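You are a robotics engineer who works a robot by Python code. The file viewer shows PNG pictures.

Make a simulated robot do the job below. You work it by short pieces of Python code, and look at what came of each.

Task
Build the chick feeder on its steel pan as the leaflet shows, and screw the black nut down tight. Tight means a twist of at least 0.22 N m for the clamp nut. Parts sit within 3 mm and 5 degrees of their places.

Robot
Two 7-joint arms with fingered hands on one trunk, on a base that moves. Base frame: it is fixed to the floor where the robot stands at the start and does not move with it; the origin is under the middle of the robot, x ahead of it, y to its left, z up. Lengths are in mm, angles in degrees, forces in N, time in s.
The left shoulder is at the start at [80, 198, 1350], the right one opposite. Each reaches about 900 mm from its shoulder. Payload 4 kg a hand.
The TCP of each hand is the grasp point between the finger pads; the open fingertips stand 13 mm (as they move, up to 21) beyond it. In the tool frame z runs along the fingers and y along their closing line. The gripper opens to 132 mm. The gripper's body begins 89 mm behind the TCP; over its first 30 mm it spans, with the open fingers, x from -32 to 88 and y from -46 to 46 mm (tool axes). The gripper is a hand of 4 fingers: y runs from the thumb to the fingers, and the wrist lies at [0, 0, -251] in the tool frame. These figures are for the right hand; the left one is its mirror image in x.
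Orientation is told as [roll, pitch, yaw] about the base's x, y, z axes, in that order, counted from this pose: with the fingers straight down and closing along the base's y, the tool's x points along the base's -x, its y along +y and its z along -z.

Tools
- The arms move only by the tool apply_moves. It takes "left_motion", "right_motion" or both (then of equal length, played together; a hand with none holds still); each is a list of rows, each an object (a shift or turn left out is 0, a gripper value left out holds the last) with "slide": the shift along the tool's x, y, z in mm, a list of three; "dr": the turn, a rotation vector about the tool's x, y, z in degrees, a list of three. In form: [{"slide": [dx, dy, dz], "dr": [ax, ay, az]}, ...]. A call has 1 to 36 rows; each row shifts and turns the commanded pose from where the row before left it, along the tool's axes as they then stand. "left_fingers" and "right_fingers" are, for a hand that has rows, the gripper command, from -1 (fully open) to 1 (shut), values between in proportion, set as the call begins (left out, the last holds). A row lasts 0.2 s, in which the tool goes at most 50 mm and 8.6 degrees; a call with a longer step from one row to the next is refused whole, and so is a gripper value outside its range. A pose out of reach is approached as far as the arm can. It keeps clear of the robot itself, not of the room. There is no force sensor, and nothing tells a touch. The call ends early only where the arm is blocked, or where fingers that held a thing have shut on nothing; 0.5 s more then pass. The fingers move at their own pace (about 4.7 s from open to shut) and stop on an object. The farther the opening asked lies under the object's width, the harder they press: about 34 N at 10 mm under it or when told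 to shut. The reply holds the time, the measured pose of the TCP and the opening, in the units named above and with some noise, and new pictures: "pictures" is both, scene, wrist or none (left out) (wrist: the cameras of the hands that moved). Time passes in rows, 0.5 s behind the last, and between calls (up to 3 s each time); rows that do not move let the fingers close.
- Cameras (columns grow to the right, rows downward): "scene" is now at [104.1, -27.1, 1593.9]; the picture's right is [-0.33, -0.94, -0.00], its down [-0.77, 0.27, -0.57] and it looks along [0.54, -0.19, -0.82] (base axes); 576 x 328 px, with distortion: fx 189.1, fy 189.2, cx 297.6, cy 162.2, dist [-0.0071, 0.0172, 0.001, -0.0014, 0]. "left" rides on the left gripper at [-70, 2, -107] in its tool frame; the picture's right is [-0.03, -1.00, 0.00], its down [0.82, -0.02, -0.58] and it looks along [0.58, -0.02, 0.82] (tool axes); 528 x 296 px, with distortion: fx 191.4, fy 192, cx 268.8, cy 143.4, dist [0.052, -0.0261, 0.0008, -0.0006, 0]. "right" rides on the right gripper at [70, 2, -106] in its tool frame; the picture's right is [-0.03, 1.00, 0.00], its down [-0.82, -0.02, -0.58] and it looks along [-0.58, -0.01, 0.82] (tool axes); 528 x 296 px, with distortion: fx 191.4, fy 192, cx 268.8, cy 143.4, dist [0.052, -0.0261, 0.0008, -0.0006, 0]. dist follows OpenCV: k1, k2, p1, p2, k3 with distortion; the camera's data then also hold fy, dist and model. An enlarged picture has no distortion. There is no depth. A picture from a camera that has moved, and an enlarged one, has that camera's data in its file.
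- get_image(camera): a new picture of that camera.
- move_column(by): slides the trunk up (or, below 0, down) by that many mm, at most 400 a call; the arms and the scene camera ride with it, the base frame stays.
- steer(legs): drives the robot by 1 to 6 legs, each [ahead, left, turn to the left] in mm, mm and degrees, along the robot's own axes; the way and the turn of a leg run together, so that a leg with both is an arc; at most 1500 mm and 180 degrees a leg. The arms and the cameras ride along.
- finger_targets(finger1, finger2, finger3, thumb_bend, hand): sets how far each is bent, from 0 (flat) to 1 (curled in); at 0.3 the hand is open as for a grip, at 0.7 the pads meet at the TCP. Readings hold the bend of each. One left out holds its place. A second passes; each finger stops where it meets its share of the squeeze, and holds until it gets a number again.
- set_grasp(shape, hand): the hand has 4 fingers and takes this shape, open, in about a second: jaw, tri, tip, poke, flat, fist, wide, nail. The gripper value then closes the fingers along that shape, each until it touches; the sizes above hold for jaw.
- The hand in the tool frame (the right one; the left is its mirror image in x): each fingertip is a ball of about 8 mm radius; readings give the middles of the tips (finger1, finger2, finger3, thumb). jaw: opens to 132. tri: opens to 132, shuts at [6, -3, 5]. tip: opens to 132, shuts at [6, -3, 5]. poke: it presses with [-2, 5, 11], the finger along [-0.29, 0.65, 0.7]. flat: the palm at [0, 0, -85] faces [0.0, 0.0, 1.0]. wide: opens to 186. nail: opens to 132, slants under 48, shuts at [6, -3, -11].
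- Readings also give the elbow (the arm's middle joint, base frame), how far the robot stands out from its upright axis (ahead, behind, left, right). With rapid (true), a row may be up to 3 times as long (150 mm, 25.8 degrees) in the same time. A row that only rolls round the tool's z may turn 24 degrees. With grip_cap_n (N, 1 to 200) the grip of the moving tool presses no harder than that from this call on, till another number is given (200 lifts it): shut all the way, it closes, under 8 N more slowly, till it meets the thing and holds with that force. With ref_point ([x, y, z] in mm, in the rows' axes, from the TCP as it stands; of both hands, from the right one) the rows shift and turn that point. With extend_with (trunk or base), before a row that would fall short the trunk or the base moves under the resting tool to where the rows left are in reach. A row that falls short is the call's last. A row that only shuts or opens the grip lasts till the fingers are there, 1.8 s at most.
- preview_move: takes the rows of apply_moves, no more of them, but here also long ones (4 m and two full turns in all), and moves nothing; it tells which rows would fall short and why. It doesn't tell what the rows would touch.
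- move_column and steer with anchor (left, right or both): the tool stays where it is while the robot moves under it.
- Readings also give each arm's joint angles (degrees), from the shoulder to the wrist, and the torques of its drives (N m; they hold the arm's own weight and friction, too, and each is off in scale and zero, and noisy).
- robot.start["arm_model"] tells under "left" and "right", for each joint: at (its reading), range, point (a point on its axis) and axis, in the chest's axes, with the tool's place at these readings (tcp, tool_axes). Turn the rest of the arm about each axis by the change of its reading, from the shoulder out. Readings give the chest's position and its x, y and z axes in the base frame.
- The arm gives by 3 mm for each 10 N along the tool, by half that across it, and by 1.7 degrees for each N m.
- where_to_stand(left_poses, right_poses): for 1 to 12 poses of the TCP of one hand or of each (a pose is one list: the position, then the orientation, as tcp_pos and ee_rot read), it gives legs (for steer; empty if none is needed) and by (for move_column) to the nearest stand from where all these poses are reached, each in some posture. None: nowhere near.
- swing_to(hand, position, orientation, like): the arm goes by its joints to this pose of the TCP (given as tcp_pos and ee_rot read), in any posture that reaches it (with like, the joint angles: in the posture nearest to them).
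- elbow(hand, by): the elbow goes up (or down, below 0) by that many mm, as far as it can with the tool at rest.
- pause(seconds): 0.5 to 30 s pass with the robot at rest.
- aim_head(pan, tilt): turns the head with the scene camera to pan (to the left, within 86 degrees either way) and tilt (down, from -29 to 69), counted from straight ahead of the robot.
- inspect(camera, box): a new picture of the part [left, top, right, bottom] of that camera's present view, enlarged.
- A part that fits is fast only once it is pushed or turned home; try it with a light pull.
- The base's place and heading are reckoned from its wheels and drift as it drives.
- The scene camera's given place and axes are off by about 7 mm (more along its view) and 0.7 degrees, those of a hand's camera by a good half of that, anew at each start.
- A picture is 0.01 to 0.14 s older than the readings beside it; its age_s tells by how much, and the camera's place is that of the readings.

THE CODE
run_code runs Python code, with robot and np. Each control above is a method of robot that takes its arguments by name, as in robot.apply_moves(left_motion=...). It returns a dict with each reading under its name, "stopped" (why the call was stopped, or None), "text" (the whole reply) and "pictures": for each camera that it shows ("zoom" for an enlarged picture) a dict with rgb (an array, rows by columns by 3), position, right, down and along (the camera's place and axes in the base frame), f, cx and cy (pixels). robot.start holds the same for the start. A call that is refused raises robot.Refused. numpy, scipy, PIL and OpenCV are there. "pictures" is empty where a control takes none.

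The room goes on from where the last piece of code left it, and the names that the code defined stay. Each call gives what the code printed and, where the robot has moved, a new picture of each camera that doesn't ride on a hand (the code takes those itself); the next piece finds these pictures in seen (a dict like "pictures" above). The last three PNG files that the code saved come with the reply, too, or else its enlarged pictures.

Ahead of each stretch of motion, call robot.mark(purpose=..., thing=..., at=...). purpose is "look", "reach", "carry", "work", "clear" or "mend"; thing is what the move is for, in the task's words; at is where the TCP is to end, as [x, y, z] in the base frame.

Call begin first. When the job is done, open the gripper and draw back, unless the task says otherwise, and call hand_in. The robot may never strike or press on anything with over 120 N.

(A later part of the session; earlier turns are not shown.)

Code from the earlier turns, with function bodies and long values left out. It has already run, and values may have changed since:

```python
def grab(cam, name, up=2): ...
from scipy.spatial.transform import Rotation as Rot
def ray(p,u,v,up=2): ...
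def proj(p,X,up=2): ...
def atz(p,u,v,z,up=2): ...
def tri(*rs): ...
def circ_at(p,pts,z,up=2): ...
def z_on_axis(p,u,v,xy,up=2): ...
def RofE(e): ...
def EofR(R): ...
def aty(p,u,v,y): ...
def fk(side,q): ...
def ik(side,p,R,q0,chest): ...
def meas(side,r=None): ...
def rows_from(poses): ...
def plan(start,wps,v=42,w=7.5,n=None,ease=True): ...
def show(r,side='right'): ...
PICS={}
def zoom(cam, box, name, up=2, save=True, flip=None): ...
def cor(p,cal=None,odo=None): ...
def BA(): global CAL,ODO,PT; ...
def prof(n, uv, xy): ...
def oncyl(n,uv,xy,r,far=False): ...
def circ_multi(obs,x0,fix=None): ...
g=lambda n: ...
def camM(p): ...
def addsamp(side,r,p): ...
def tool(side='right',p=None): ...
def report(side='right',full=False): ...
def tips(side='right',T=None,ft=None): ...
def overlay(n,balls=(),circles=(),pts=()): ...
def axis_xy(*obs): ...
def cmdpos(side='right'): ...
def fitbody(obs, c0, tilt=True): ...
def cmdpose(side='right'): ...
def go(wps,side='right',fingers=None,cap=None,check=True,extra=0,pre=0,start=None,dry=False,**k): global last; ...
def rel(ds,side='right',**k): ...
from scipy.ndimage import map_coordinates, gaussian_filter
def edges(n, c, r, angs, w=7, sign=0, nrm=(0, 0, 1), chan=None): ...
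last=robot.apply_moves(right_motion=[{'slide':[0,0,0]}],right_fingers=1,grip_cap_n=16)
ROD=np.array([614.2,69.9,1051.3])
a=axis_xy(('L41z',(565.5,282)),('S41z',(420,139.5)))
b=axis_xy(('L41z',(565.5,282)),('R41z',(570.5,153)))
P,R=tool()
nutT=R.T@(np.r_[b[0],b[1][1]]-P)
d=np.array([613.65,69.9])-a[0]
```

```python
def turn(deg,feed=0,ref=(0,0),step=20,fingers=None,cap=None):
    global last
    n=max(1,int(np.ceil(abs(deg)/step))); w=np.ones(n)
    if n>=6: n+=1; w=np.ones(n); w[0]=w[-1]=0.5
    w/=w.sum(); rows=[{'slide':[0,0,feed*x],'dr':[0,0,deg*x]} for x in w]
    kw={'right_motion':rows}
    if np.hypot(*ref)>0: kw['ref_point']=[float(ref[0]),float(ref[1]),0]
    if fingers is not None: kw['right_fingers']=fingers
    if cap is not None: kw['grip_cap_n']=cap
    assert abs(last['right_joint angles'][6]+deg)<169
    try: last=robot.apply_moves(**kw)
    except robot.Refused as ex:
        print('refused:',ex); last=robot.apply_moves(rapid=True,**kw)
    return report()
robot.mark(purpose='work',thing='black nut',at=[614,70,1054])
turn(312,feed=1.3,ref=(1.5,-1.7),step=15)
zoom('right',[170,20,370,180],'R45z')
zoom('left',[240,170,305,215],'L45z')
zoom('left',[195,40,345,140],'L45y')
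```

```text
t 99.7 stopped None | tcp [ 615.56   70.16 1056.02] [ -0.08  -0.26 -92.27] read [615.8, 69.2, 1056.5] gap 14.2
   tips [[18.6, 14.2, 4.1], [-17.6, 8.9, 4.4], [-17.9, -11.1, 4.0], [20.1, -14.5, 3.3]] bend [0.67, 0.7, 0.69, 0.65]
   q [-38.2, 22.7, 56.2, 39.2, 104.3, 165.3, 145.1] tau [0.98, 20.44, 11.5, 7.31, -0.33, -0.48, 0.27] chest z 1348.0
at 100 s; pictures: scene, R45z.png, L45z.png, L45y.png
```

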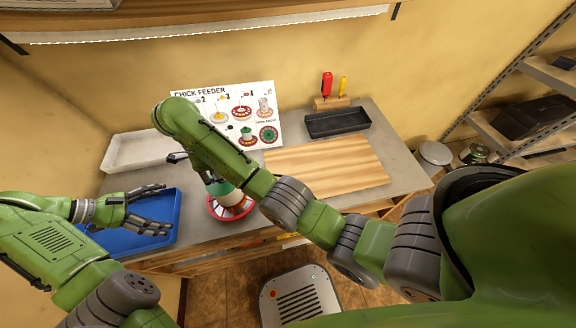

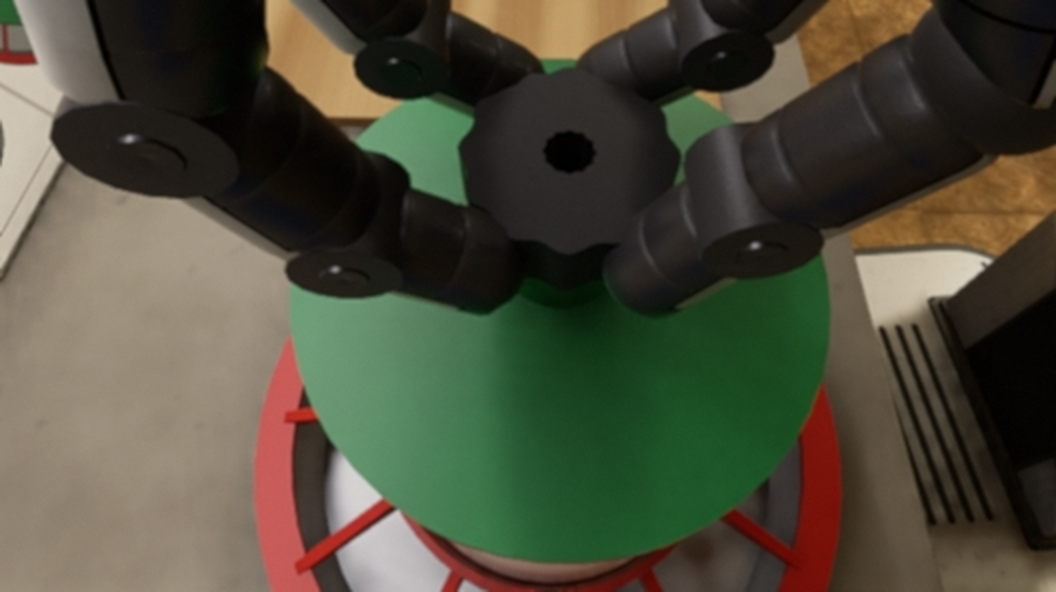

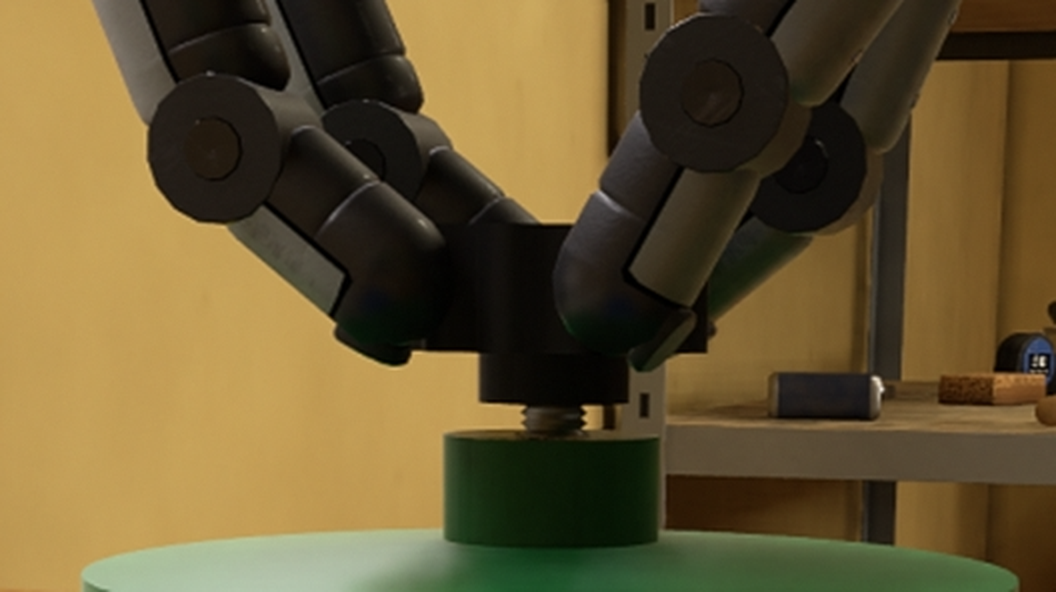

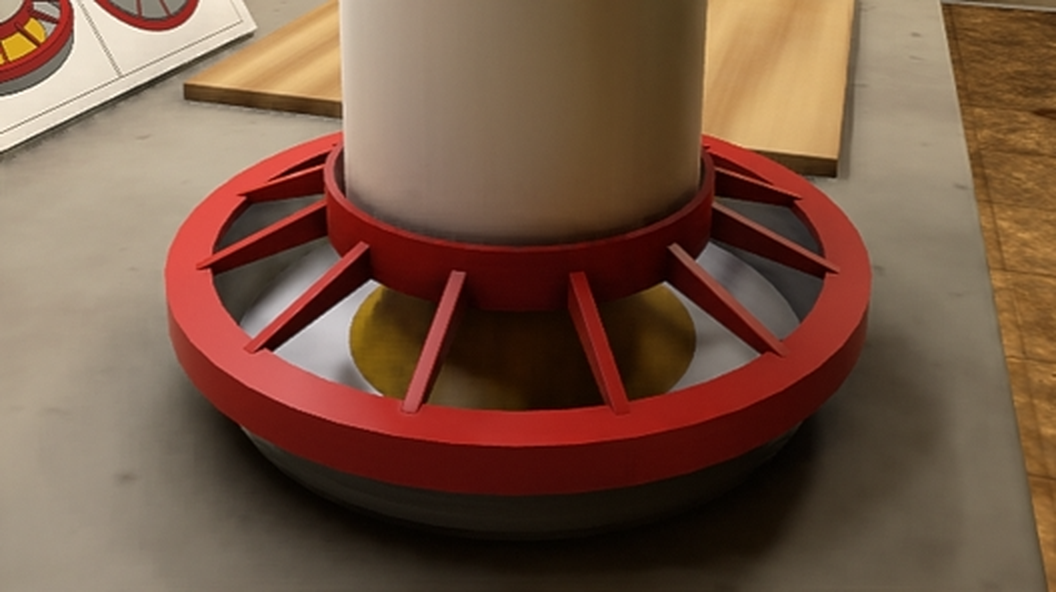

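```python
def grip(v,cap=None):
    global last
    kw={'grip_cap_n':cap} if cap else {}
    last=robot.apply_moves(right_motion=[{'slide':[0,0,0]}],right_fingers=v,**kw); return report()
grip(0.43)
zoom('right',[170,20,370,180],'R46z')
zoom('left',[240,170,305,215],'L46z')
zoom('scene',[208,166,238,196],'S46z')
Pk,Rk,_=cmdpose(); print(Pk,EofR(Rk))
print(robot.preview_move(right_motion=[{'dr':[0,0,-22]}]*15)['text'])
```

```text
t 101.2 stopped None | tcp [ 614.45   68.82 1054.88] [ -0.23  -0.22 -92.06] read [616.7, 68.1, 1055.0] gap 39.5
   tips [[17.9, 27.3, 4.8], [-17.7, 27.3, 5.3], [-17.9, -28.4, 4.7], [18.1, -27.5, 5.1]] bend [0.59, 0.58, 0.58, 0.58]
   q [-38.3, 22.4, 56.0, 39.7, 104.4, 165.2, 145.0] tau [-0.25, 23.58, 12.81, 8.2, 0.15, -0.1, 0.28] chest z 1347.2
[ 615.66   68.64 1054.81] [ -0.02  -0.01 -92.02]
every row is in reach
right fingertips at the last pose, as now bent (base frame): [[648.0, 70.0, 1050.0], [629.0, 39.0, 1050.0], [582.0, 68.0, 1050.0], [602.0, 98.0, 1050.0]]
at 101 s; pictures: scene, R46z.png, L46z.png, S46z.png
```

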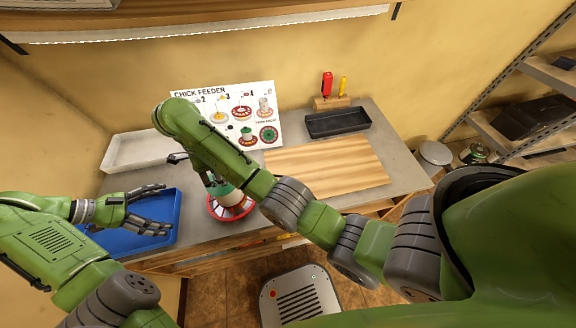

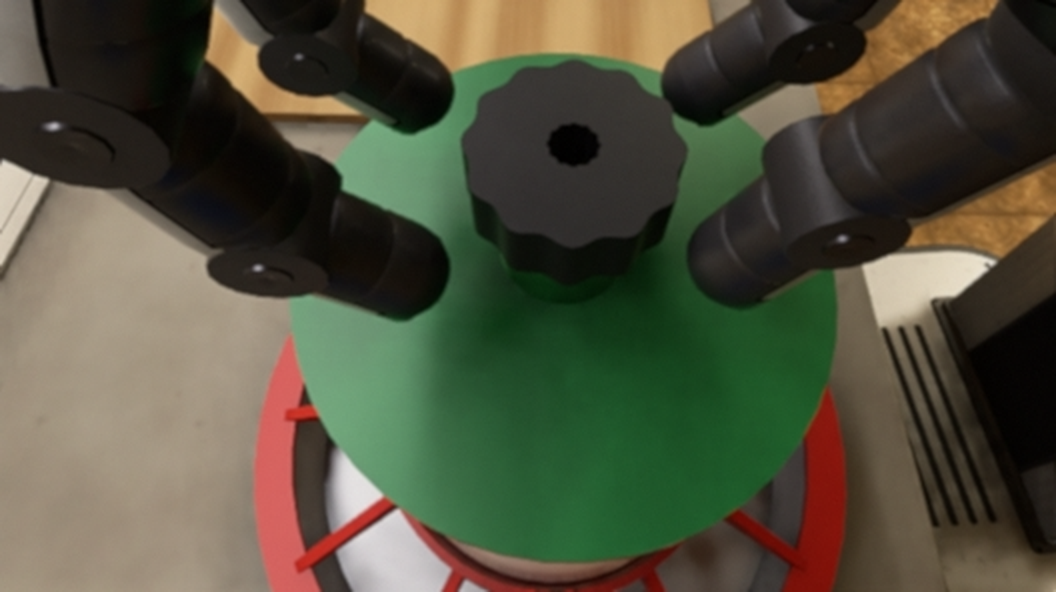

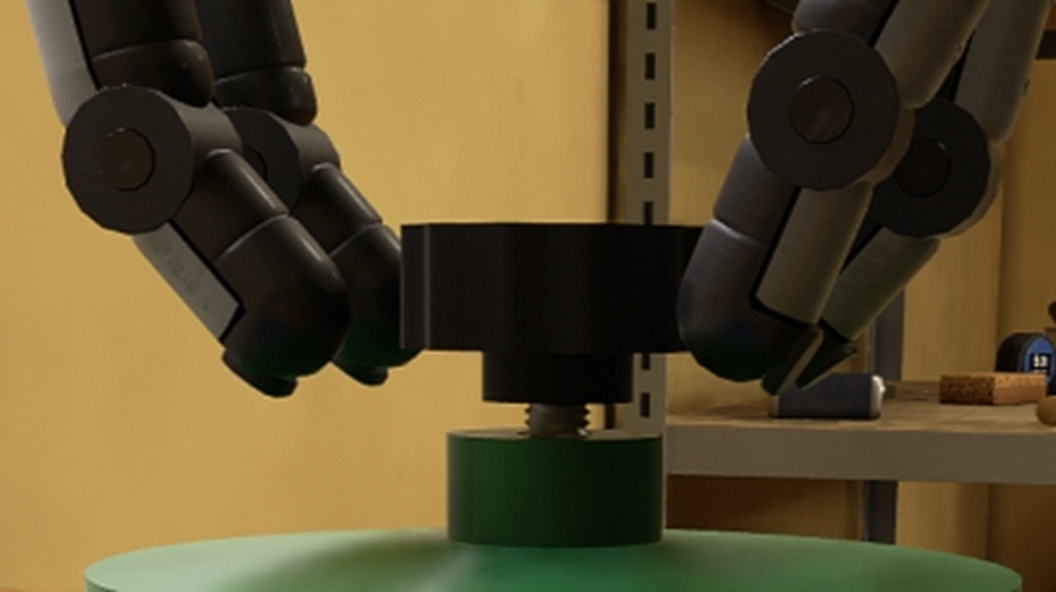

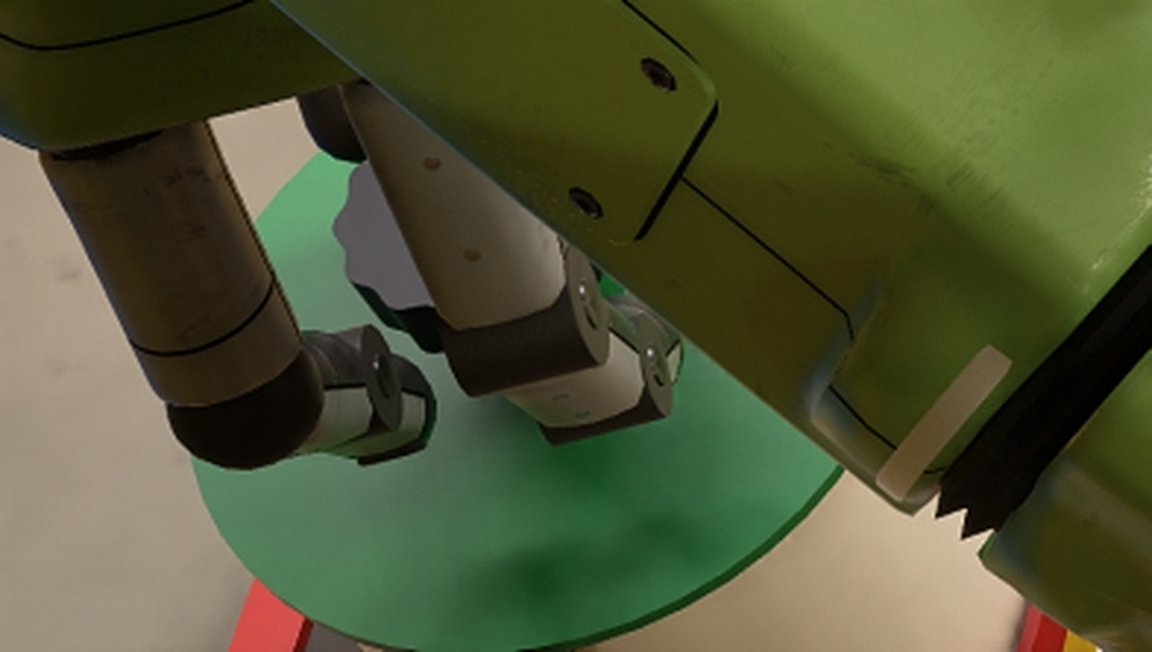

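```python
def rewind(deg,xy,z,ref=(0.9,0),step=23):
    global last
    P,R,_=cmdpose(); n=int(np.ceil(abs(deg)/step))+1; w=np.ones(n); w[0]=w[-1]=0.5; s=np.r_[0,np.cumsum(w)]/w.sum()
    r3=np.r_[ref,0]; c0=P+R@r3; c1=np.r_[xy,z]; ps=[]
    for x in s:
        Rx=R@Rot.from_euler('z',-deg*x,degrees=True).as_matrix(); ps.append((c0+(c1-c0)*min(1,x*4)-Rx@r3,Rx))
    rows=rows_from(ps); t=robot.preview_move(right_motion=rows)['text']; assert 'every row is in reach' in t,t
    try: last=robot.apply_moves(right_motion=rows)
    except robot.Refused as ex:
        print('refused:',ex); last=robot.apply_moves(right_motion=rows,rapid=True)
    return report()
def nutin(n,ztop):
    # the nut's hole in the hand camera, as a place in the tool frame
    p=PICS[n]; g=gaussian_filter(p['rgb'].astype(float).sum(2),1); sub=g[50:105,250:320]; m=sub<(sub.min()+np.median(sub))/2
    yy,xx=np.nonzero(m); u,v=(xx.mean()+250+.5)*2-.5,(yy.mean()+50+.5)*2-.5
    P,R=tool('right',p); X=atz(cor(n),u,v,ztop); return np.array([u,v]),X,R.T@(X-P)
print(nutin('R46z',1060.4),prof('L46z',(558,225),ROD),prof('L46z',(558,401),ROD),prof('L46z',(555,434),ROD))
rewind(330,[614.4,70.1],1056.6)
zoom('right',[170,20,370,180],'R47z',save=False); o_=nutin('R47z',1060.4); print(o_)
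assert np.hypot(o_[2][0]-0.9,o_[2][1])<3
grip(1,cap=16)
zoom('right',[170,20,370,180],'R48z'); print(nutin('R48z',1060.4))
zoom('left',[240,170,305,215],'L48z')
zoom('left',[195,40,345,140],'L48y')
```

```text
(array([573.27, 144.49]), array([ 612.47,   71.02, 1060.4 ]), array([ 2.11, -2.08, -5.52])) [  -1.01 1059.11] [  -0.86 1038.91] [  -1.2  1035.04]
t 104.7 stopped None | tcp [ 613.88   69.51 1056.57] [  -0.03   -0.3  -121.8 ] read [614.2, 68.3, 1055.8] gap 39.3
   tips [[17.9, 27.3, 4.8], [-17.7, 27.3, 5.3], [-18.1, -26.7, 5.4], [18.1, -27.5, 5.1]] bend [0.59, 0.58, 0.58, 0.58]
   q [-38.3, 20.5, 79.5, 7.6, 127.7, 137.6, -162.0] tau [-0.4, 22.52, 13.29, 8.73, 0.08, -0.07, 0.24] chest z 1344.7
(array([567.41, 153.92]), array([ 614.38,   72.51, 1060.4 ]), array([ 2.79, -1.16, -3.84]))
t 106.6 stopped None | tcp [ 614.77   69.41 1054.99] [  -0.03   -0.23 -122.06] read [614.6, 69.7, 1056.0] gap 16.6
   tips [[17.6, 15.0, 5.2], [-18.5, 9.7, 3.8], [-18.5, -12.5, 3.7], [19.1, -17.0, 3.6]] bend [0.66, 0.7, 0.68, 0.64]
   q [-38.3, 20.4, 79.4, 7.8, 127.8, 137.5, -161.6] tau [-1.14, 23.91, 14.38, 9.72, 0.55, 0.01, 0.27] chest z 1344.1
(array([570.06, 150.69]), array([ 615.25,   72.97, 1060.4 ]), array([ 3.25, -1.49, -5.43]))
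at 107 s; pictures: scene, R48z.png, L48z.png, L48y.png
```

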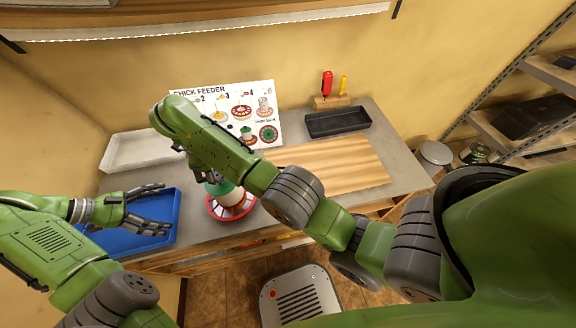

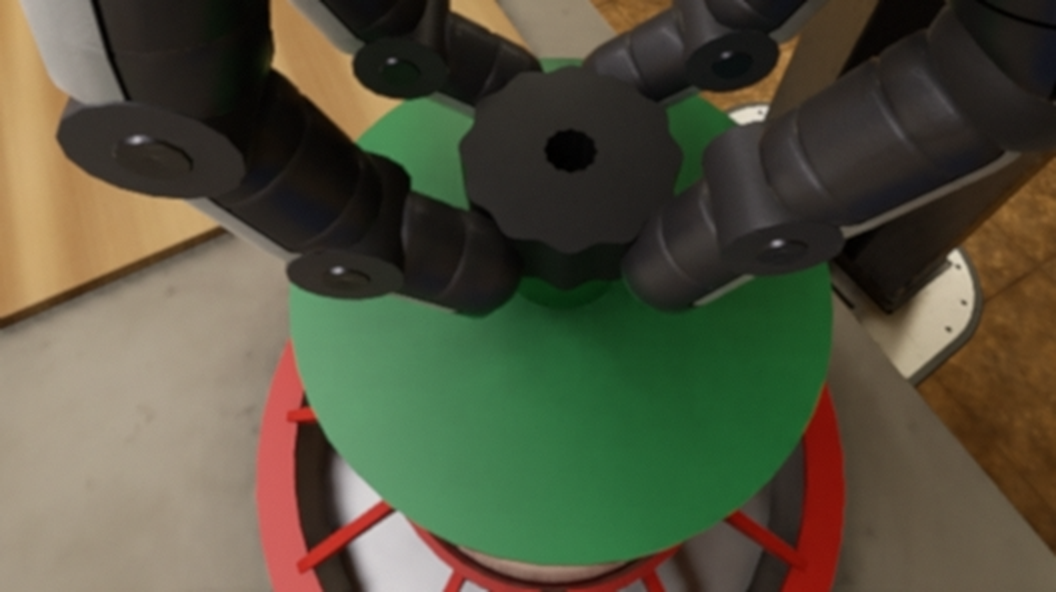

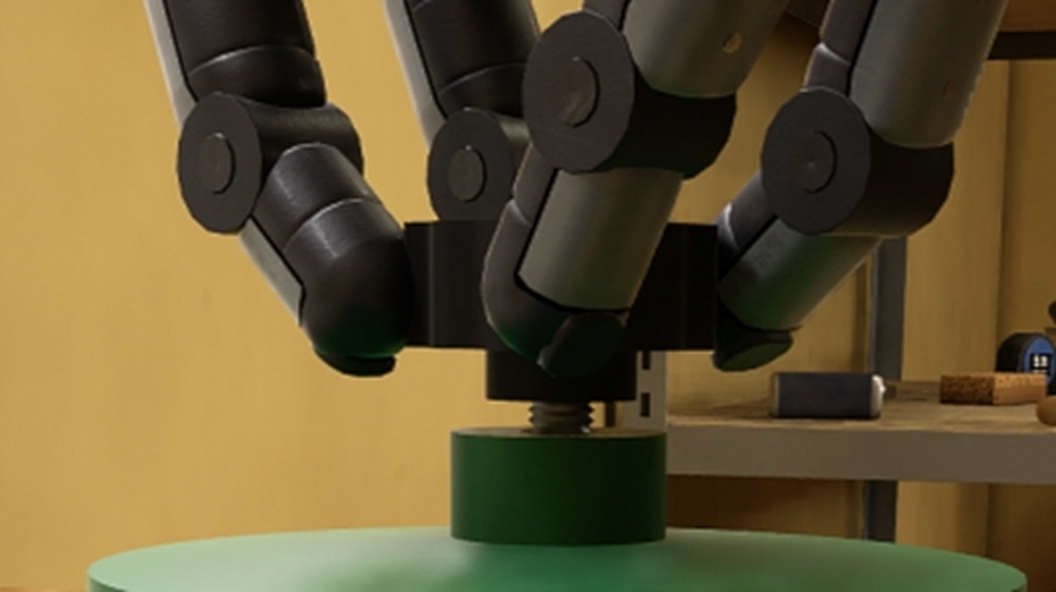

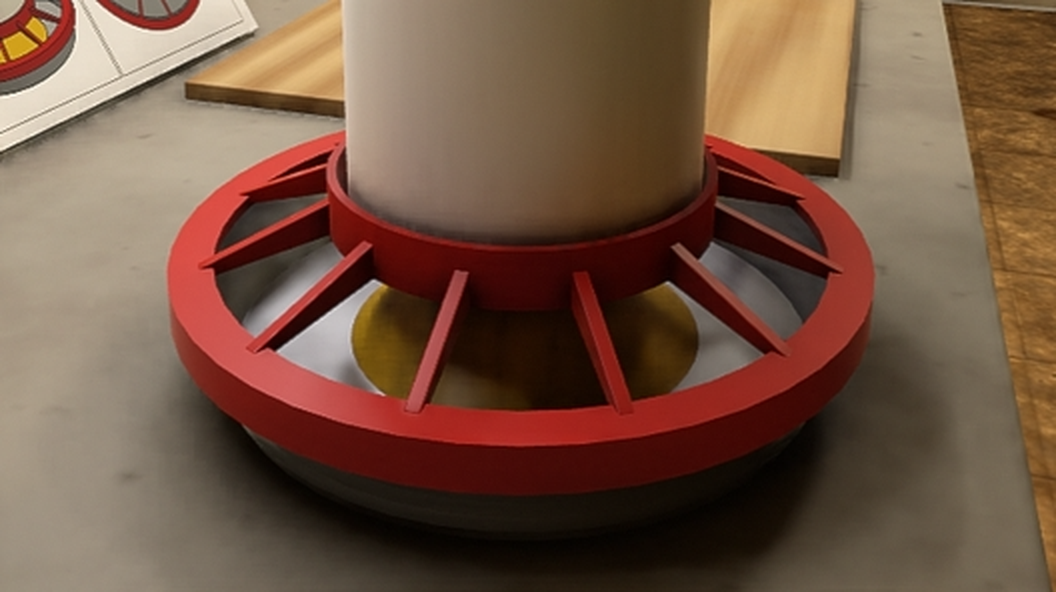

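```python
def gap(n):
    p=zoom('left',[240,170,305,215],n,save=False); im=p['rgb'].astype(float)
    gm=(im[...,1]>im[...,0]+8)&(im[...,1]>im[...,2]+3); row=np.nonzero(gm[240,200:360])[0]+200; x0=row.min()
    col=im[:,x0+22:x0+32].mean(1); s=col.sum(1); yb=185+np.argmax(np.diff(s[185:222]))+.5
    col2=im[:,x0+3:x0+8].mean(1); yt=205+np.argmin(np.diff(col2[205:230,0]))+.5
    print(n,'collar bottom',yb*2+.5,'knob top',yt*2+.5,'gap mm',round((yt-yb)*2/8.6,2),'knob x',row.min()*2,row.max()*2)
    return (yt-yb)*2/8.6
def turn(deg,feed=0,ref=(0,0),step=20,fingers=None,cap=None):
    global last
    n=max(1,int(np.ceil(abs(deg)/step))); w=np.ones(n)
    if n>=6: n+=1; w=np.ones(n); w[0]=w[-1]=0.5
    w/=w.sum(); rows=[{'slide':[0,0,feed*x],'dr':[0,0,deg*x]} for x in w]
    kw={'right_motion':rows}
    t=robot.preview_move(**kw)['text']; assert 'every row is in reach' in t,t
    if np.hypot(*ref)>0: kw['ref_point']=[float(ref[0]),float(ref[1]),0]
    if fingers is not None: kw['right_fingers']=fingers
    if cap is not None: kw['grip_cap_n']=cap
    last=robot.apply_moves(**kw)
    return report()
REF=(1.4,-1.6)
gap('g0')
turn(330,feed=1.3,ref=REF,step=18); g1=gap('g1')
zoom('left',[240,170,305,215],'L49z')
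zoom('left',[195,40,345,140],'L49y')
zoom('right',[170,20,370,180],'R49z')
```

```text
g0 collar bottom 399.5 knob top 433.5 gap mm 3.95 knob x 454 660
t 111.2 stopped None | tcp [ 614.59   69.52 1055.03] [ -0.01   0.06 -92.13] read [615.3, 70.6, 1055.9] gap 15.8
   tips [[17.7, 13.4, 4.1], [-17.6, 9.0, 4.0], [-17.8, -10.6, 4.1], [18.8, -16.1, 4.0]] bend [0.67, 0.7, 0.69, 0.64]
   q [-38.3, 21.7, 55.7, 41.1, 104.7, 165.1, 145.2] tau [-0.65, 24.1, 12.9, 8.26, 0.09, -0.04, 0.13] chest z 1350.2
g1 collar bottom 409.5 knob top 427.5 gap mm 2.09 knob x 464 668
at 111 s; pictures: scene, L49z.png, L49y.png, R49z.png
```

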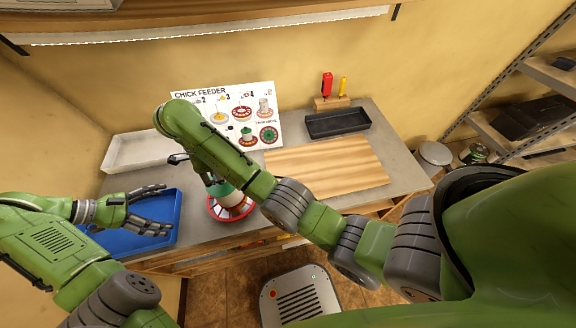

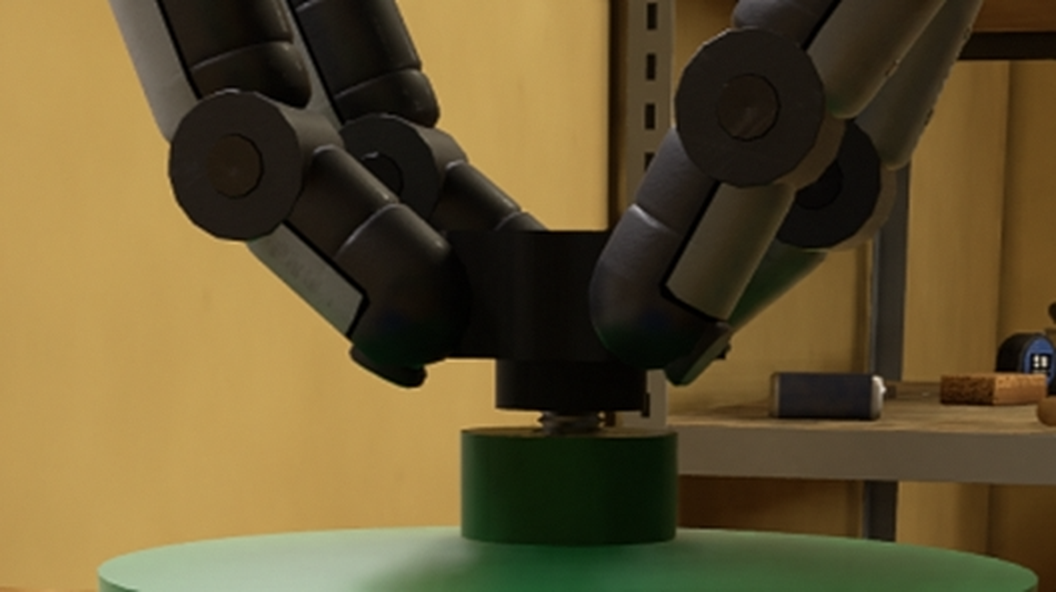

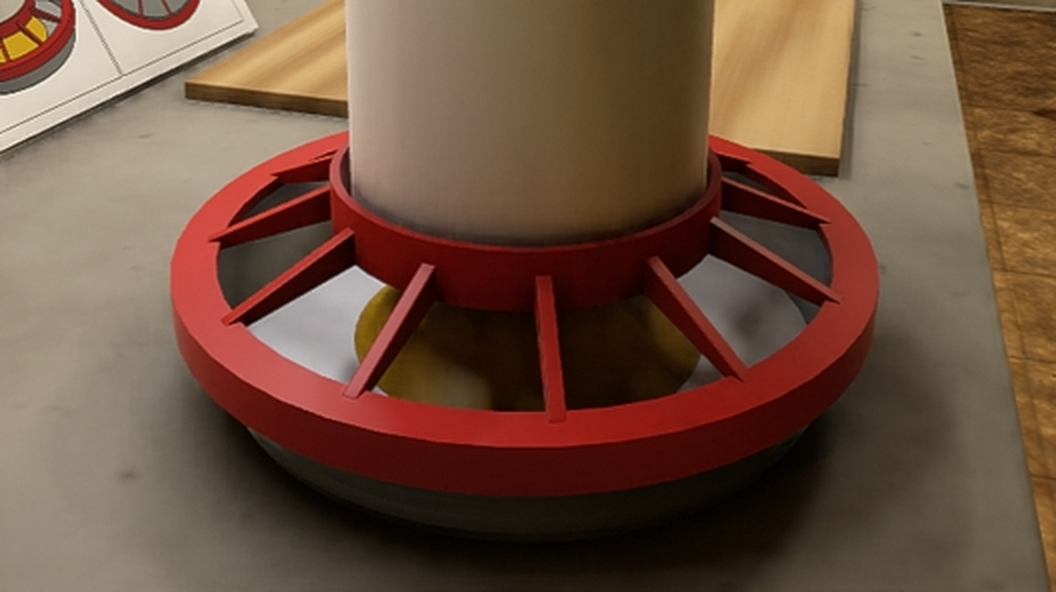

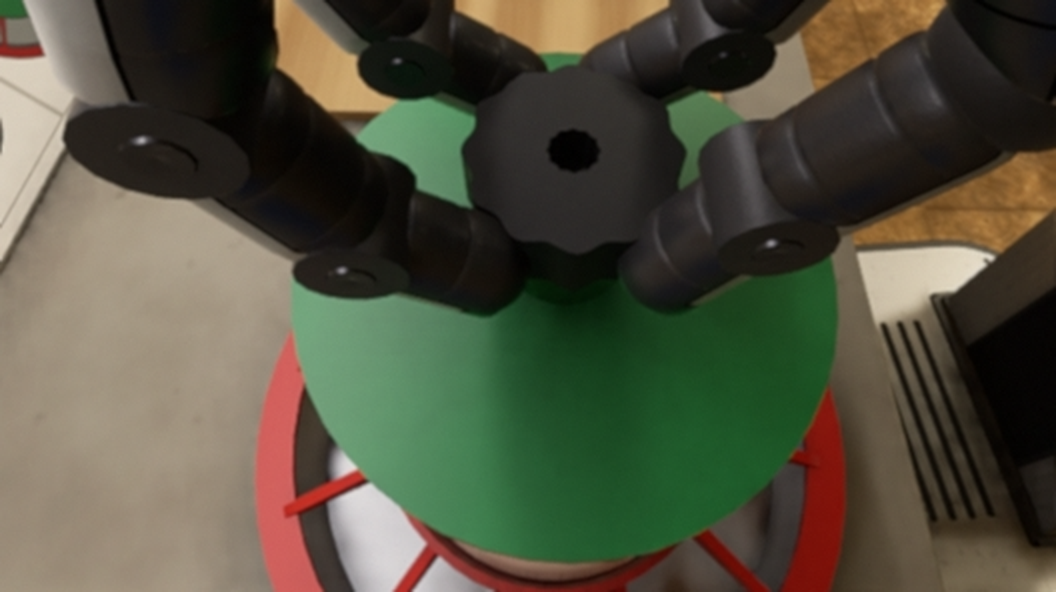

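```python
def facets(n,c,r,angs,w=8):
    for ww in (w,4):
        e=edges(n,c,r,angs,w=ww); X=np.array([atz(cor(n),u,v,c[2]) for u,v in e])
        A=np.c_[2*X[:,:2],np.ones(len(X))]; s=np.linalg.lstsq(A,(X[:,:2]**2).sum(1),rcond=None)[0]; c=np.r_[s[:2],c[2]]; r=np.sqrt(s[2]+s[0]**2+s[1]**2)
    th=np.arctan2(X[:,1]-c[1],X[:,0]-c[0]); rr=np.hypot(*(X[:,:2]-c[:2]).T)
    B=np.stack([np.ones_like(th)]+[f(k*th) for k in (1,2,3) for f in (np.cos,np.sin)],1); rr=np.clip(rr-B@np.linalg.lstsq(B,rr,rcond=None)[0],-.4,.4)
    out=[]
    for N_ in range(16,66):
        z=(rr*np.exp(1j*N_*th)).mean()*2; out.append((round(abs(z),3),N_,round(np.degrees(np.angle(z))/N_%(360/N_),1)))
    print(n,len(e),c.round(1),round(r,1),[tuple(map(float,o)) for o in sorted(out)[::-1][:3]])
for n in ['R44z','R46z','R48z','R49z']:
    yaw=EofR(tool('right',PICS[n])[1])[2]
    facets(n,np.array([614,70.5,1019.3]),56.6,yaw+180+np.arange(-62,62,.5),w=12)
for n in ['L20z','L44y','L48y','L49y']:
    facets(n,np.array([614.7,70,895.8]),100,np.r_[np.arange(-30,28,.5),np.arange(172,230,.5)])
```

```text
R44z 121 [ 615.1   70.8 1019.3] 55.0 [(0.099, 60.0, 0.8), (0.099, 59.0, 0.2), (0.091, 37.0, 3.7)]
R46z 85 [ 613.4   71.7 1019.3] 55.5 [(0.137, 59.0, 3.5), (0.128, 60.0, 4.8), (0.115, 58.0, 2.1)]
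R48z 211 [ 615.    72.1 1019.3] 55.4 [(0.066, 17.0, 5.0), (0.058, 18.0, 7.2), (0.051, 49.0, 0.1)]
R49z 171 [ 612.9   71.7 1019.3] 55.5 [(0.078, 28.0, 5.3), (0.072, 27.0, 1.8), (0.071, 32.0, 0.5)]
L20z 227 [614.9  69.2 895.8] 99.8 [(0.121, 50.0, 4.8), (0.096, 48.0, 4.5), (0.09, 23.0, 10.0)]
L44y 227 [614.7  69.3 895.8] 99.9 [(0.098, 50.0, 4.4), (0.079, 52.0, 5.0), (0.074, 23.0, 9.4)]
L48y 228 [615.   66.6 895.8] 100.8 [(0.113, 48.0, 3.8), (0.1, 50.0, 4.2), (0.078, 23.0, 10.0)]
L49y 226 [613.8  67.2 895.8] 100.8 [(0.091, 23.0, 10.8), (0.083, 46.0, 1.2), (0.076, 17.0, 1.3)]
at 111 s; pictures: none, as the robot has not moved
```

```python
grip(0.43)
rewind(330,[613.7,70.9],1055.3,ref=REF)
zoom('right',[170,20,370,180],'R50z',save=False); o_=nutin('R50z',1058.5); print(o_)
assert np.hypot(o_[2][0]-1.4,o_[2][1]+1.6)<3.5
gap('g2')
grip(1,cap=22)
def turn(deg,feed=0,ref=(0,0),step=20,press=0,cap=None):
    global last
    n=max(1,int(np.ceil(abs(deg)/step))); w=np.ones(n)
    if n>=6: n+=1; w=np.ones(n); w[0]=w[-1]=0.5
    w/=w.sum(); rows=([{'slide':[0,0,press]}] if press else [])+[{'slide':[0,0,feed*x],'dr':[0,0,deg*x]} for x in w]
    kw={'right_motion':rows}
    t=robot.preview_move(**kw)['text']; assert 'every row is in reach' in t,t
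    if np.hypot(*ref)>0: kw['ref_point']=[float(ref[0]),float(ref[1]),0]
    if cap is not None: kw['grip_cap_n']=cap
    last=robot.apply_moves(**kw)
    return report()
turn(330,feed=1.4,ref=REF,step=18,press=3.5); gap('g3')
zoom('left',[240,170,305,215],'L51z')
zoom('left',[195,40,345,140],'L51y')
zoom('right',[170,20,370,180],'R51z')
```

```text
t 112.6 stopped None | tcp [ 614.44   69.5  1055.24] [ -0.02   0.05 -91.98] read [615.1, 70.6, 1056.1] gap 41.2
   tips [[17.8, 27.3, 4.8], [-18.1, 26.9, 4.8], [-18.4, -27.0, 5.4], [18.9, -27.5, 4.7]] bend [0.58, 0.58, 0.58, 0.57]
   q [-38.3, 21.7, 55.7, 41.0, 104.6, 165.2, 145.0] tau [0.33, 22.95, 13.19, 8.07, 0.06, -0.1, 0.25] chest z 1350.2
t 116.2 stopped None | tcp [ 614.55   69.29 1055.7 ] [  -0.07   -0.24 -121.72] read [615.1, 69.9, 1056.0] gap 41.0
   tips [[17.8, 27.3, 4.8], [-18.1, 26.9, 4.8], [-18.4, -27.0, 5.4], [18.9, -27.5, 4.7]] bend [0.58, 0.58, 0.58, 0.57]
   q [-38.4, 20.6, 80.1, 5.7, 129.3, 135.4, -160.3] tau [0.21, 23.05, 12.5, 8.12, 0.17, -0.12, 0.27] chest z 1348.4
(array([573.67, 147.87]), array([ 613.07,   71.34, 1058.5 ]), array([ 0.95, -2.34, -2.8 ]))
g2 collar bottom 411.5 knob top 429.5 gap mm 2.09 knob x 464 666
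t 118.8 stopped None | tcp [ 613.32   70.13 1055.26] [  -0.04   -0.21 -122.02] read [613.7, 69.6, 1054.3] gap 16.2
   tips [[17.5, 12.8, 4.4], [-18.3, 7.7, 3.5], [-18.2, -11.6, 4.0], [20.0, -15.8, 4.3]] bend [0.67, 0.7, 0.68, 0.64]
   q [-38.5, 20.1, 80.4, 6.0, 129.3, 135.4, -159.8] tau [-0.68, 25.22, 15.09, 10.34, 0.09, 0.05, 0.19] chest z 1347.8
t 123.5 stopped None | tcp [ 615.62   67.98 1052.57] [ -0.02  -0.14 -92.23] read [615.4, 68.1, 1052.0] gap 16.1
   tips [[18.4, 12.2, 4.1], [-18.3, 6.7, 2.8], [-17.7, -11.2, 3.9], [20.1, -15.1, 3.7]] bend [0.68, 0.71, 0.69, 0.64]
   q [-38.3, 22.2, 52.9, 43.4, 104.3, 165.4, 145.0] tau [-1.47, 19.37, 11.34, 6.31, 0.64, 0.3, 0.24] chest z 1355.3
g3 collar bottom 421.5 knob top 429.5 gap mm 0.93 knob x 466 670
at 123 s; pictures: scene, L51z.png, L51y.png, R51z.png
```

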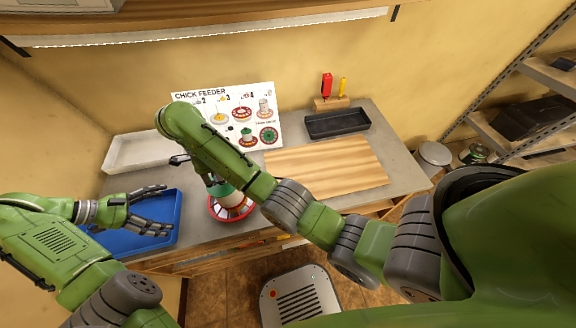

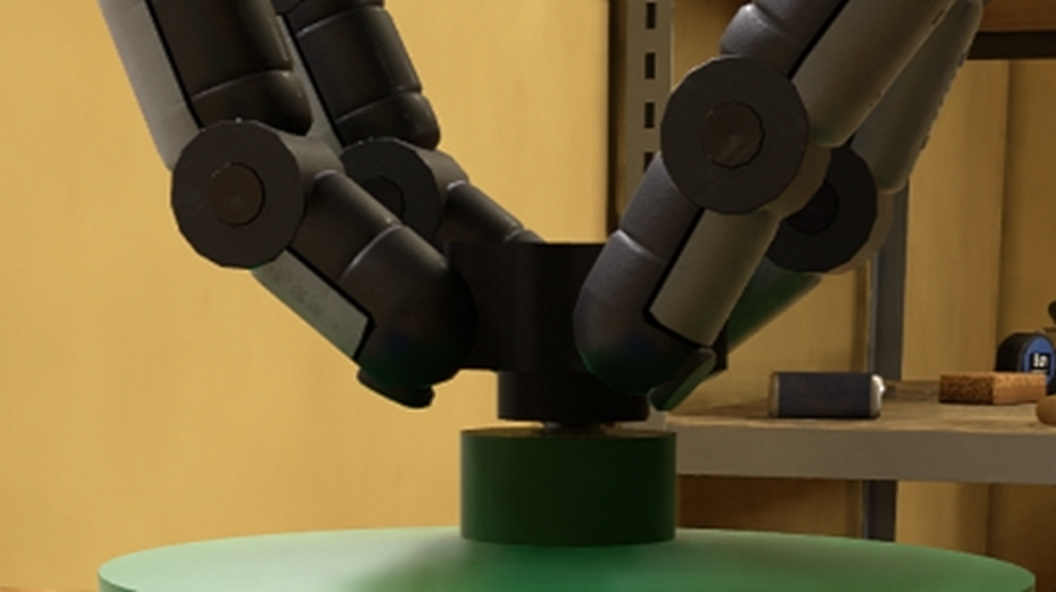

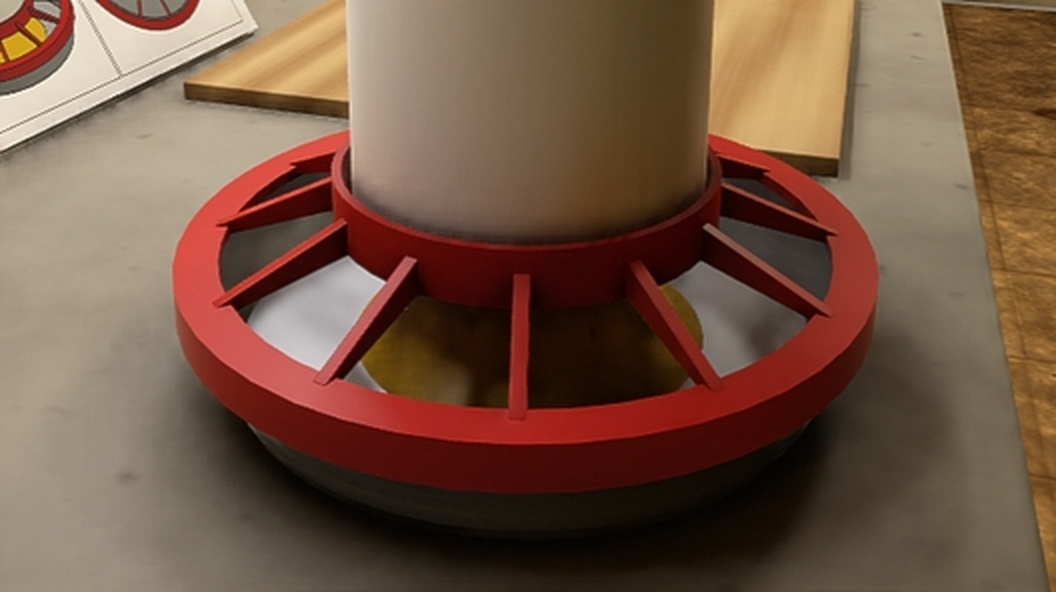

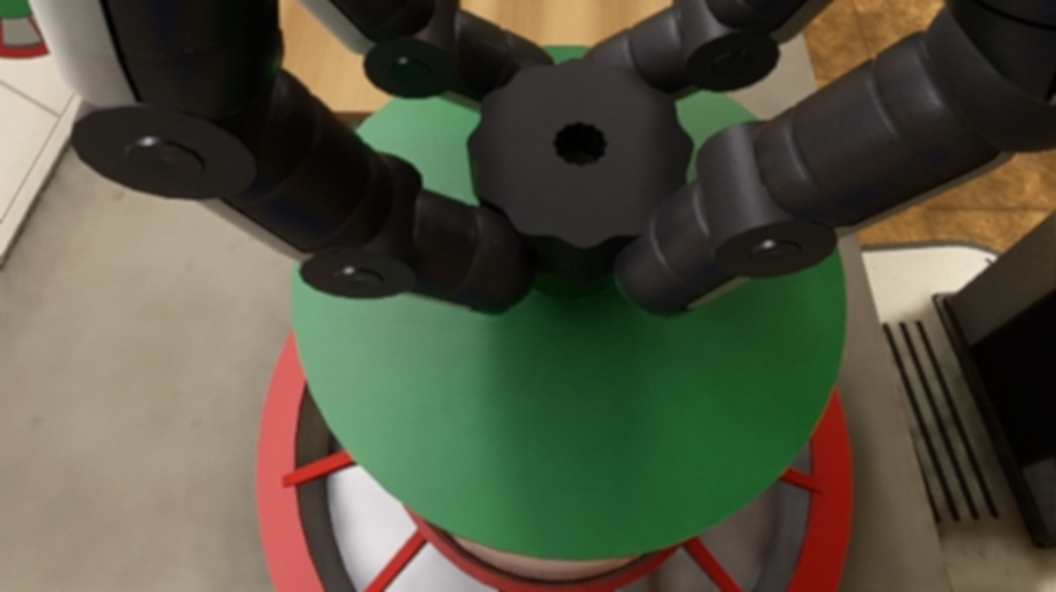

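```python
grip(0.43)
zoom('left',[240,170,305,215],'L52z'); gap('g4')
zoom('left',[195,40,345,140],'L52y',save=False); zoom('scene',[200,178,262,228],'S52z',save=False)
c=np.array([613.8,70.3,896.3])
for w in (8,5):
    eL=edges('L52y',c,100,np.r_[np.arange(-30,25,3),np.arange(175,230,3)],w=w); eS=edges('S52z',c,100,np.arange(85,135,3),w=w)
    c,t,s=fitbody([('L52y',eL,100,0),('S52z',eS,100,0),('L52y',[(523,443)]*4,100,0)],c,False); print(c,s,len(eL),len(eS))
GR=c
overlay('L52y',circles=[(*c,100)]); overlay('S52z',circles=[(*c,100)])
PL,RL,e=cmdpose('left'); print(PL,EofR(RL),e,tool('left')[0],last['left_tcp_pos'])
RL2=RofE([0,40,100]); u=np.array([-np.sin(np.radians(10)),np.cos(np.radians(10)),0])
hold=np.r_[GR[:2],896.2+8]+58.8*u-RL2@np.array([-17.7,0.4,5.]); print(hold)
rowsL,psL=plan((PL,RL),[(hold+14*u+[0,0,30],RL2),(hold+[0,0,7],RL2)],n=16)
print(robot.preview_move(left_motion=rowsL+rows_from([psL[-1],(hold-[0,0,10],RL2)]))['text'])
```

```text
t 125.6 stopped None | tcp [ 614.1    70.08 1050.04] [  0.03  -0.12 -91.83] read [614.8, 69.2, 1049.8] gap 38.3
   tips [[17.9, 26.9, 5.6], [-17.5, 26.5, 4.3], [-18.2, -27.5, 4.3], [17.7, -27.3, 5.1]] bend [0.59, 0.59, 0.59, 0.59]
   q [-38.4, 21.9, 52.6, 43.8, 104.6, 165.1, 145.0] tau [-0.09, 22.78, 12.65, 8.28, 0.12, -0.07, 0.22] chest z 1354.8
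g4 collar bottom 421.5 knob top 429.5 gap mm 0.93 knob x 468 662
[612.72  70.57 897.68] 0.38 37 17
[612.71  70.56 897.69] 0.37 37 17
[ 578.4   258.57 1018.53] [-0.23 40.   99.9 ] 0.22188531707206494 [ 578.88  258.22 1017.77] [577.3, 258.9, 1018.0]
[604.69 118.35 919.41]
every row is in reach
left fingertips at the last pose, as now bent (base frame): [[530.0, 115.0, 894.0], [535.0, 88.0, 917.0], [680.0, 114.0, 917.0], [676.0, 141.0, 894.0]]
at 126 s; pictures: scene, L52z.png, L52y.png, S52z.png
```

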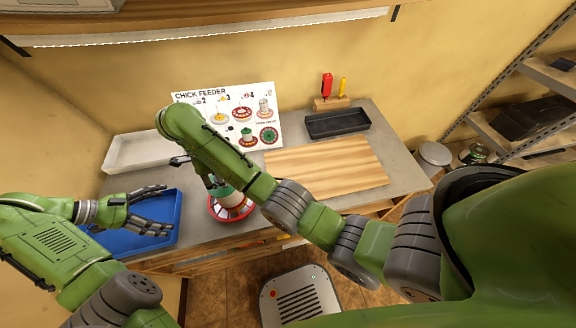

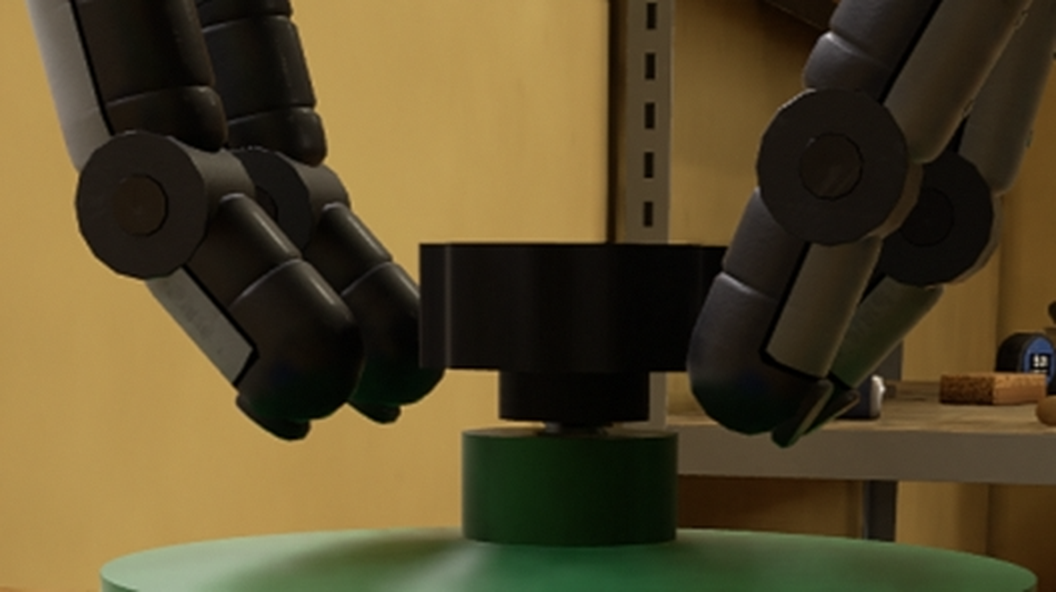

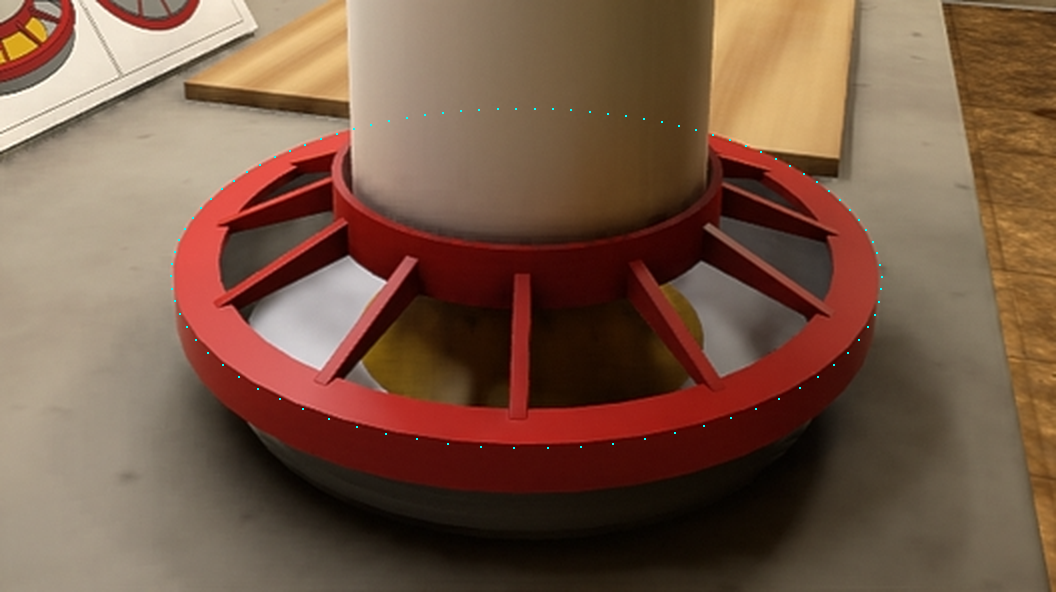

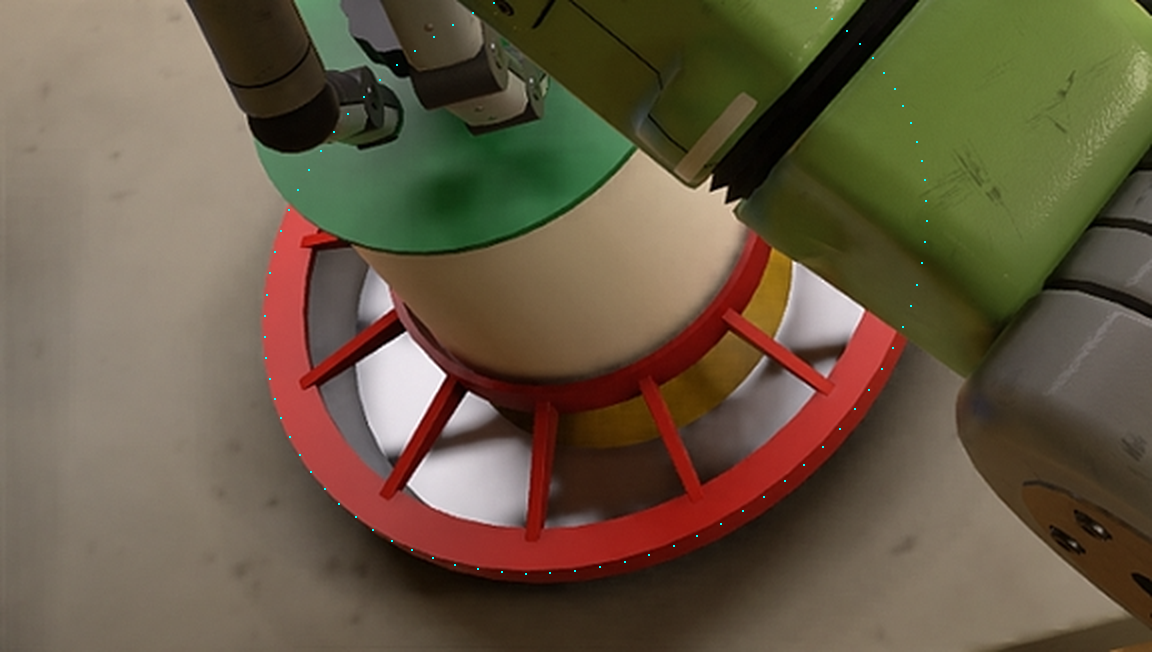

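```python
def rewind_rows(deg,xy,z,ref,step=23):
    P,R,_=cmdpose(); n=int(np.ceil(abs(deg)/step))+1; w=np.ones(n); w[0]=w[-1]=0.5; s=np.r_[0,np.cumsum(w)]/w.sum()
    r3=np.r_[ref,0]; c0=P+R@r3; c1=np.r_[xy,z]; ps=[]
    for x in s:
        Rx=R@Rot.from_euler('z',-deg*x,degrees=True).as_matrix(); ps.append((c0+(c1-c0)*min(1,x*4)-Rx@r3,Rx))
    return rows_from(ps)
REF=(1.3,-2.0)
rowsR=rewind_rows(330,[613.0,70.7],1055.0,REF)
hold=np.array([613.3,70.3,896.2+8])+58.8*u-RL2@np.array([-17.7,0.4,5.])
rowsL,psL=plan((PL,RL),[(hold+14*u+[0,0,30],RL2),(hold+[0,0,7],RL2)],n=len(rowsR))
t=robot.preview_move(left_motion=rowsL,right_motion=rowsR)['text']; print(t); assert 'every row is in reach' in t
robot.mark(purpose='reach',thing='rim of the red grille, to steady the steel pan',at=hold.round(0).tolist())
last=robot.apply_moves(left_motion=rowsL,right_motion=rowsR); report(); report('left')
zoom('left',[110,60,430,220],'L53z',save=False); overlay('L53z',tips('left'),circles=[(613.3,70.3,896.2,100),(613.3,70.3,896.2,88)],pts=[np.r_[x[:2],896.2] for x in tips('left')[[0,3]]])
zoom('scene',[165,160,262,235],'S53z',save=False); overlay('S53z',tips('left'),circles=[(613.3,70.3,896.2,100)])
zoom('right',[170,20,370,180],'R53z')
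print(np.hypot(*(tips('left')[:,:2]-[613.3,70.3]).T),tips('left')[:,2])
```

```text
every row is in reach
left fingertips at the last pose, as now bent (base frame): [[530.0, 115.0, 911.0], [535.0, 88.0, 934.0], [681.0, 114.0, 934.0], [676.0, 141.0, 911.0]]
right fingertips at the last pose, as now bent (base frame): [[646.0, 70.0, 1050.0], [627.0, 39.0, 1050.0], [581.0, 68.0, 1050.0], [600.0, 98.0, 1050.0]]
t 130.1 stopped None | tcp [ 614.03   67.78 1055.53] [   0.16   -0.11 -122.31] read [614.5, 66.9, 1056.0] gap 38.2
   tips [[17.9, 26.9, 5.6], [-17.5, 26.5, 4.3], [-18.2, -27.5, 4.3], [17.7, -27.3, 5.1]] bend [0.59, 0.59, 0.59, 0.59]
   q [-38.3, 19.0, 77.7, 11.6, 126.9, 138.7, -162.3] tau [-0.09, 22.62, 12.94, 8.31, 0.0, -0.03, 0.26] chest z 1350.8
t 130.1 stopped None | tcp [605.95 118.32 926.09] [-0.2  40.07 99.98] read [604.8, 117.8, 928.1] gap 131.8
   tips [[-17.7, 74.4, 5.2], [17.8, 73.8, 4.9], [18.2, -73.6, 5.1], [-17.7, -73.6, 4.8]] bend [0.3, 0.3, 0.3, 0.3]
   q [20.3, -3.9, 30.1, 84.1, 164.3, 146.2, -53.1] tau [0.19, 9.03, 10.45, 6.48, 0.6, 0.45, 0.02] chest z 1350.8
[93.84 79.28 81.08 95.3 ] [910.52 933.6  934.1  911.22]
at 130 s; pictures: scene, L53z.png, S53z.png, R53z.png
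```

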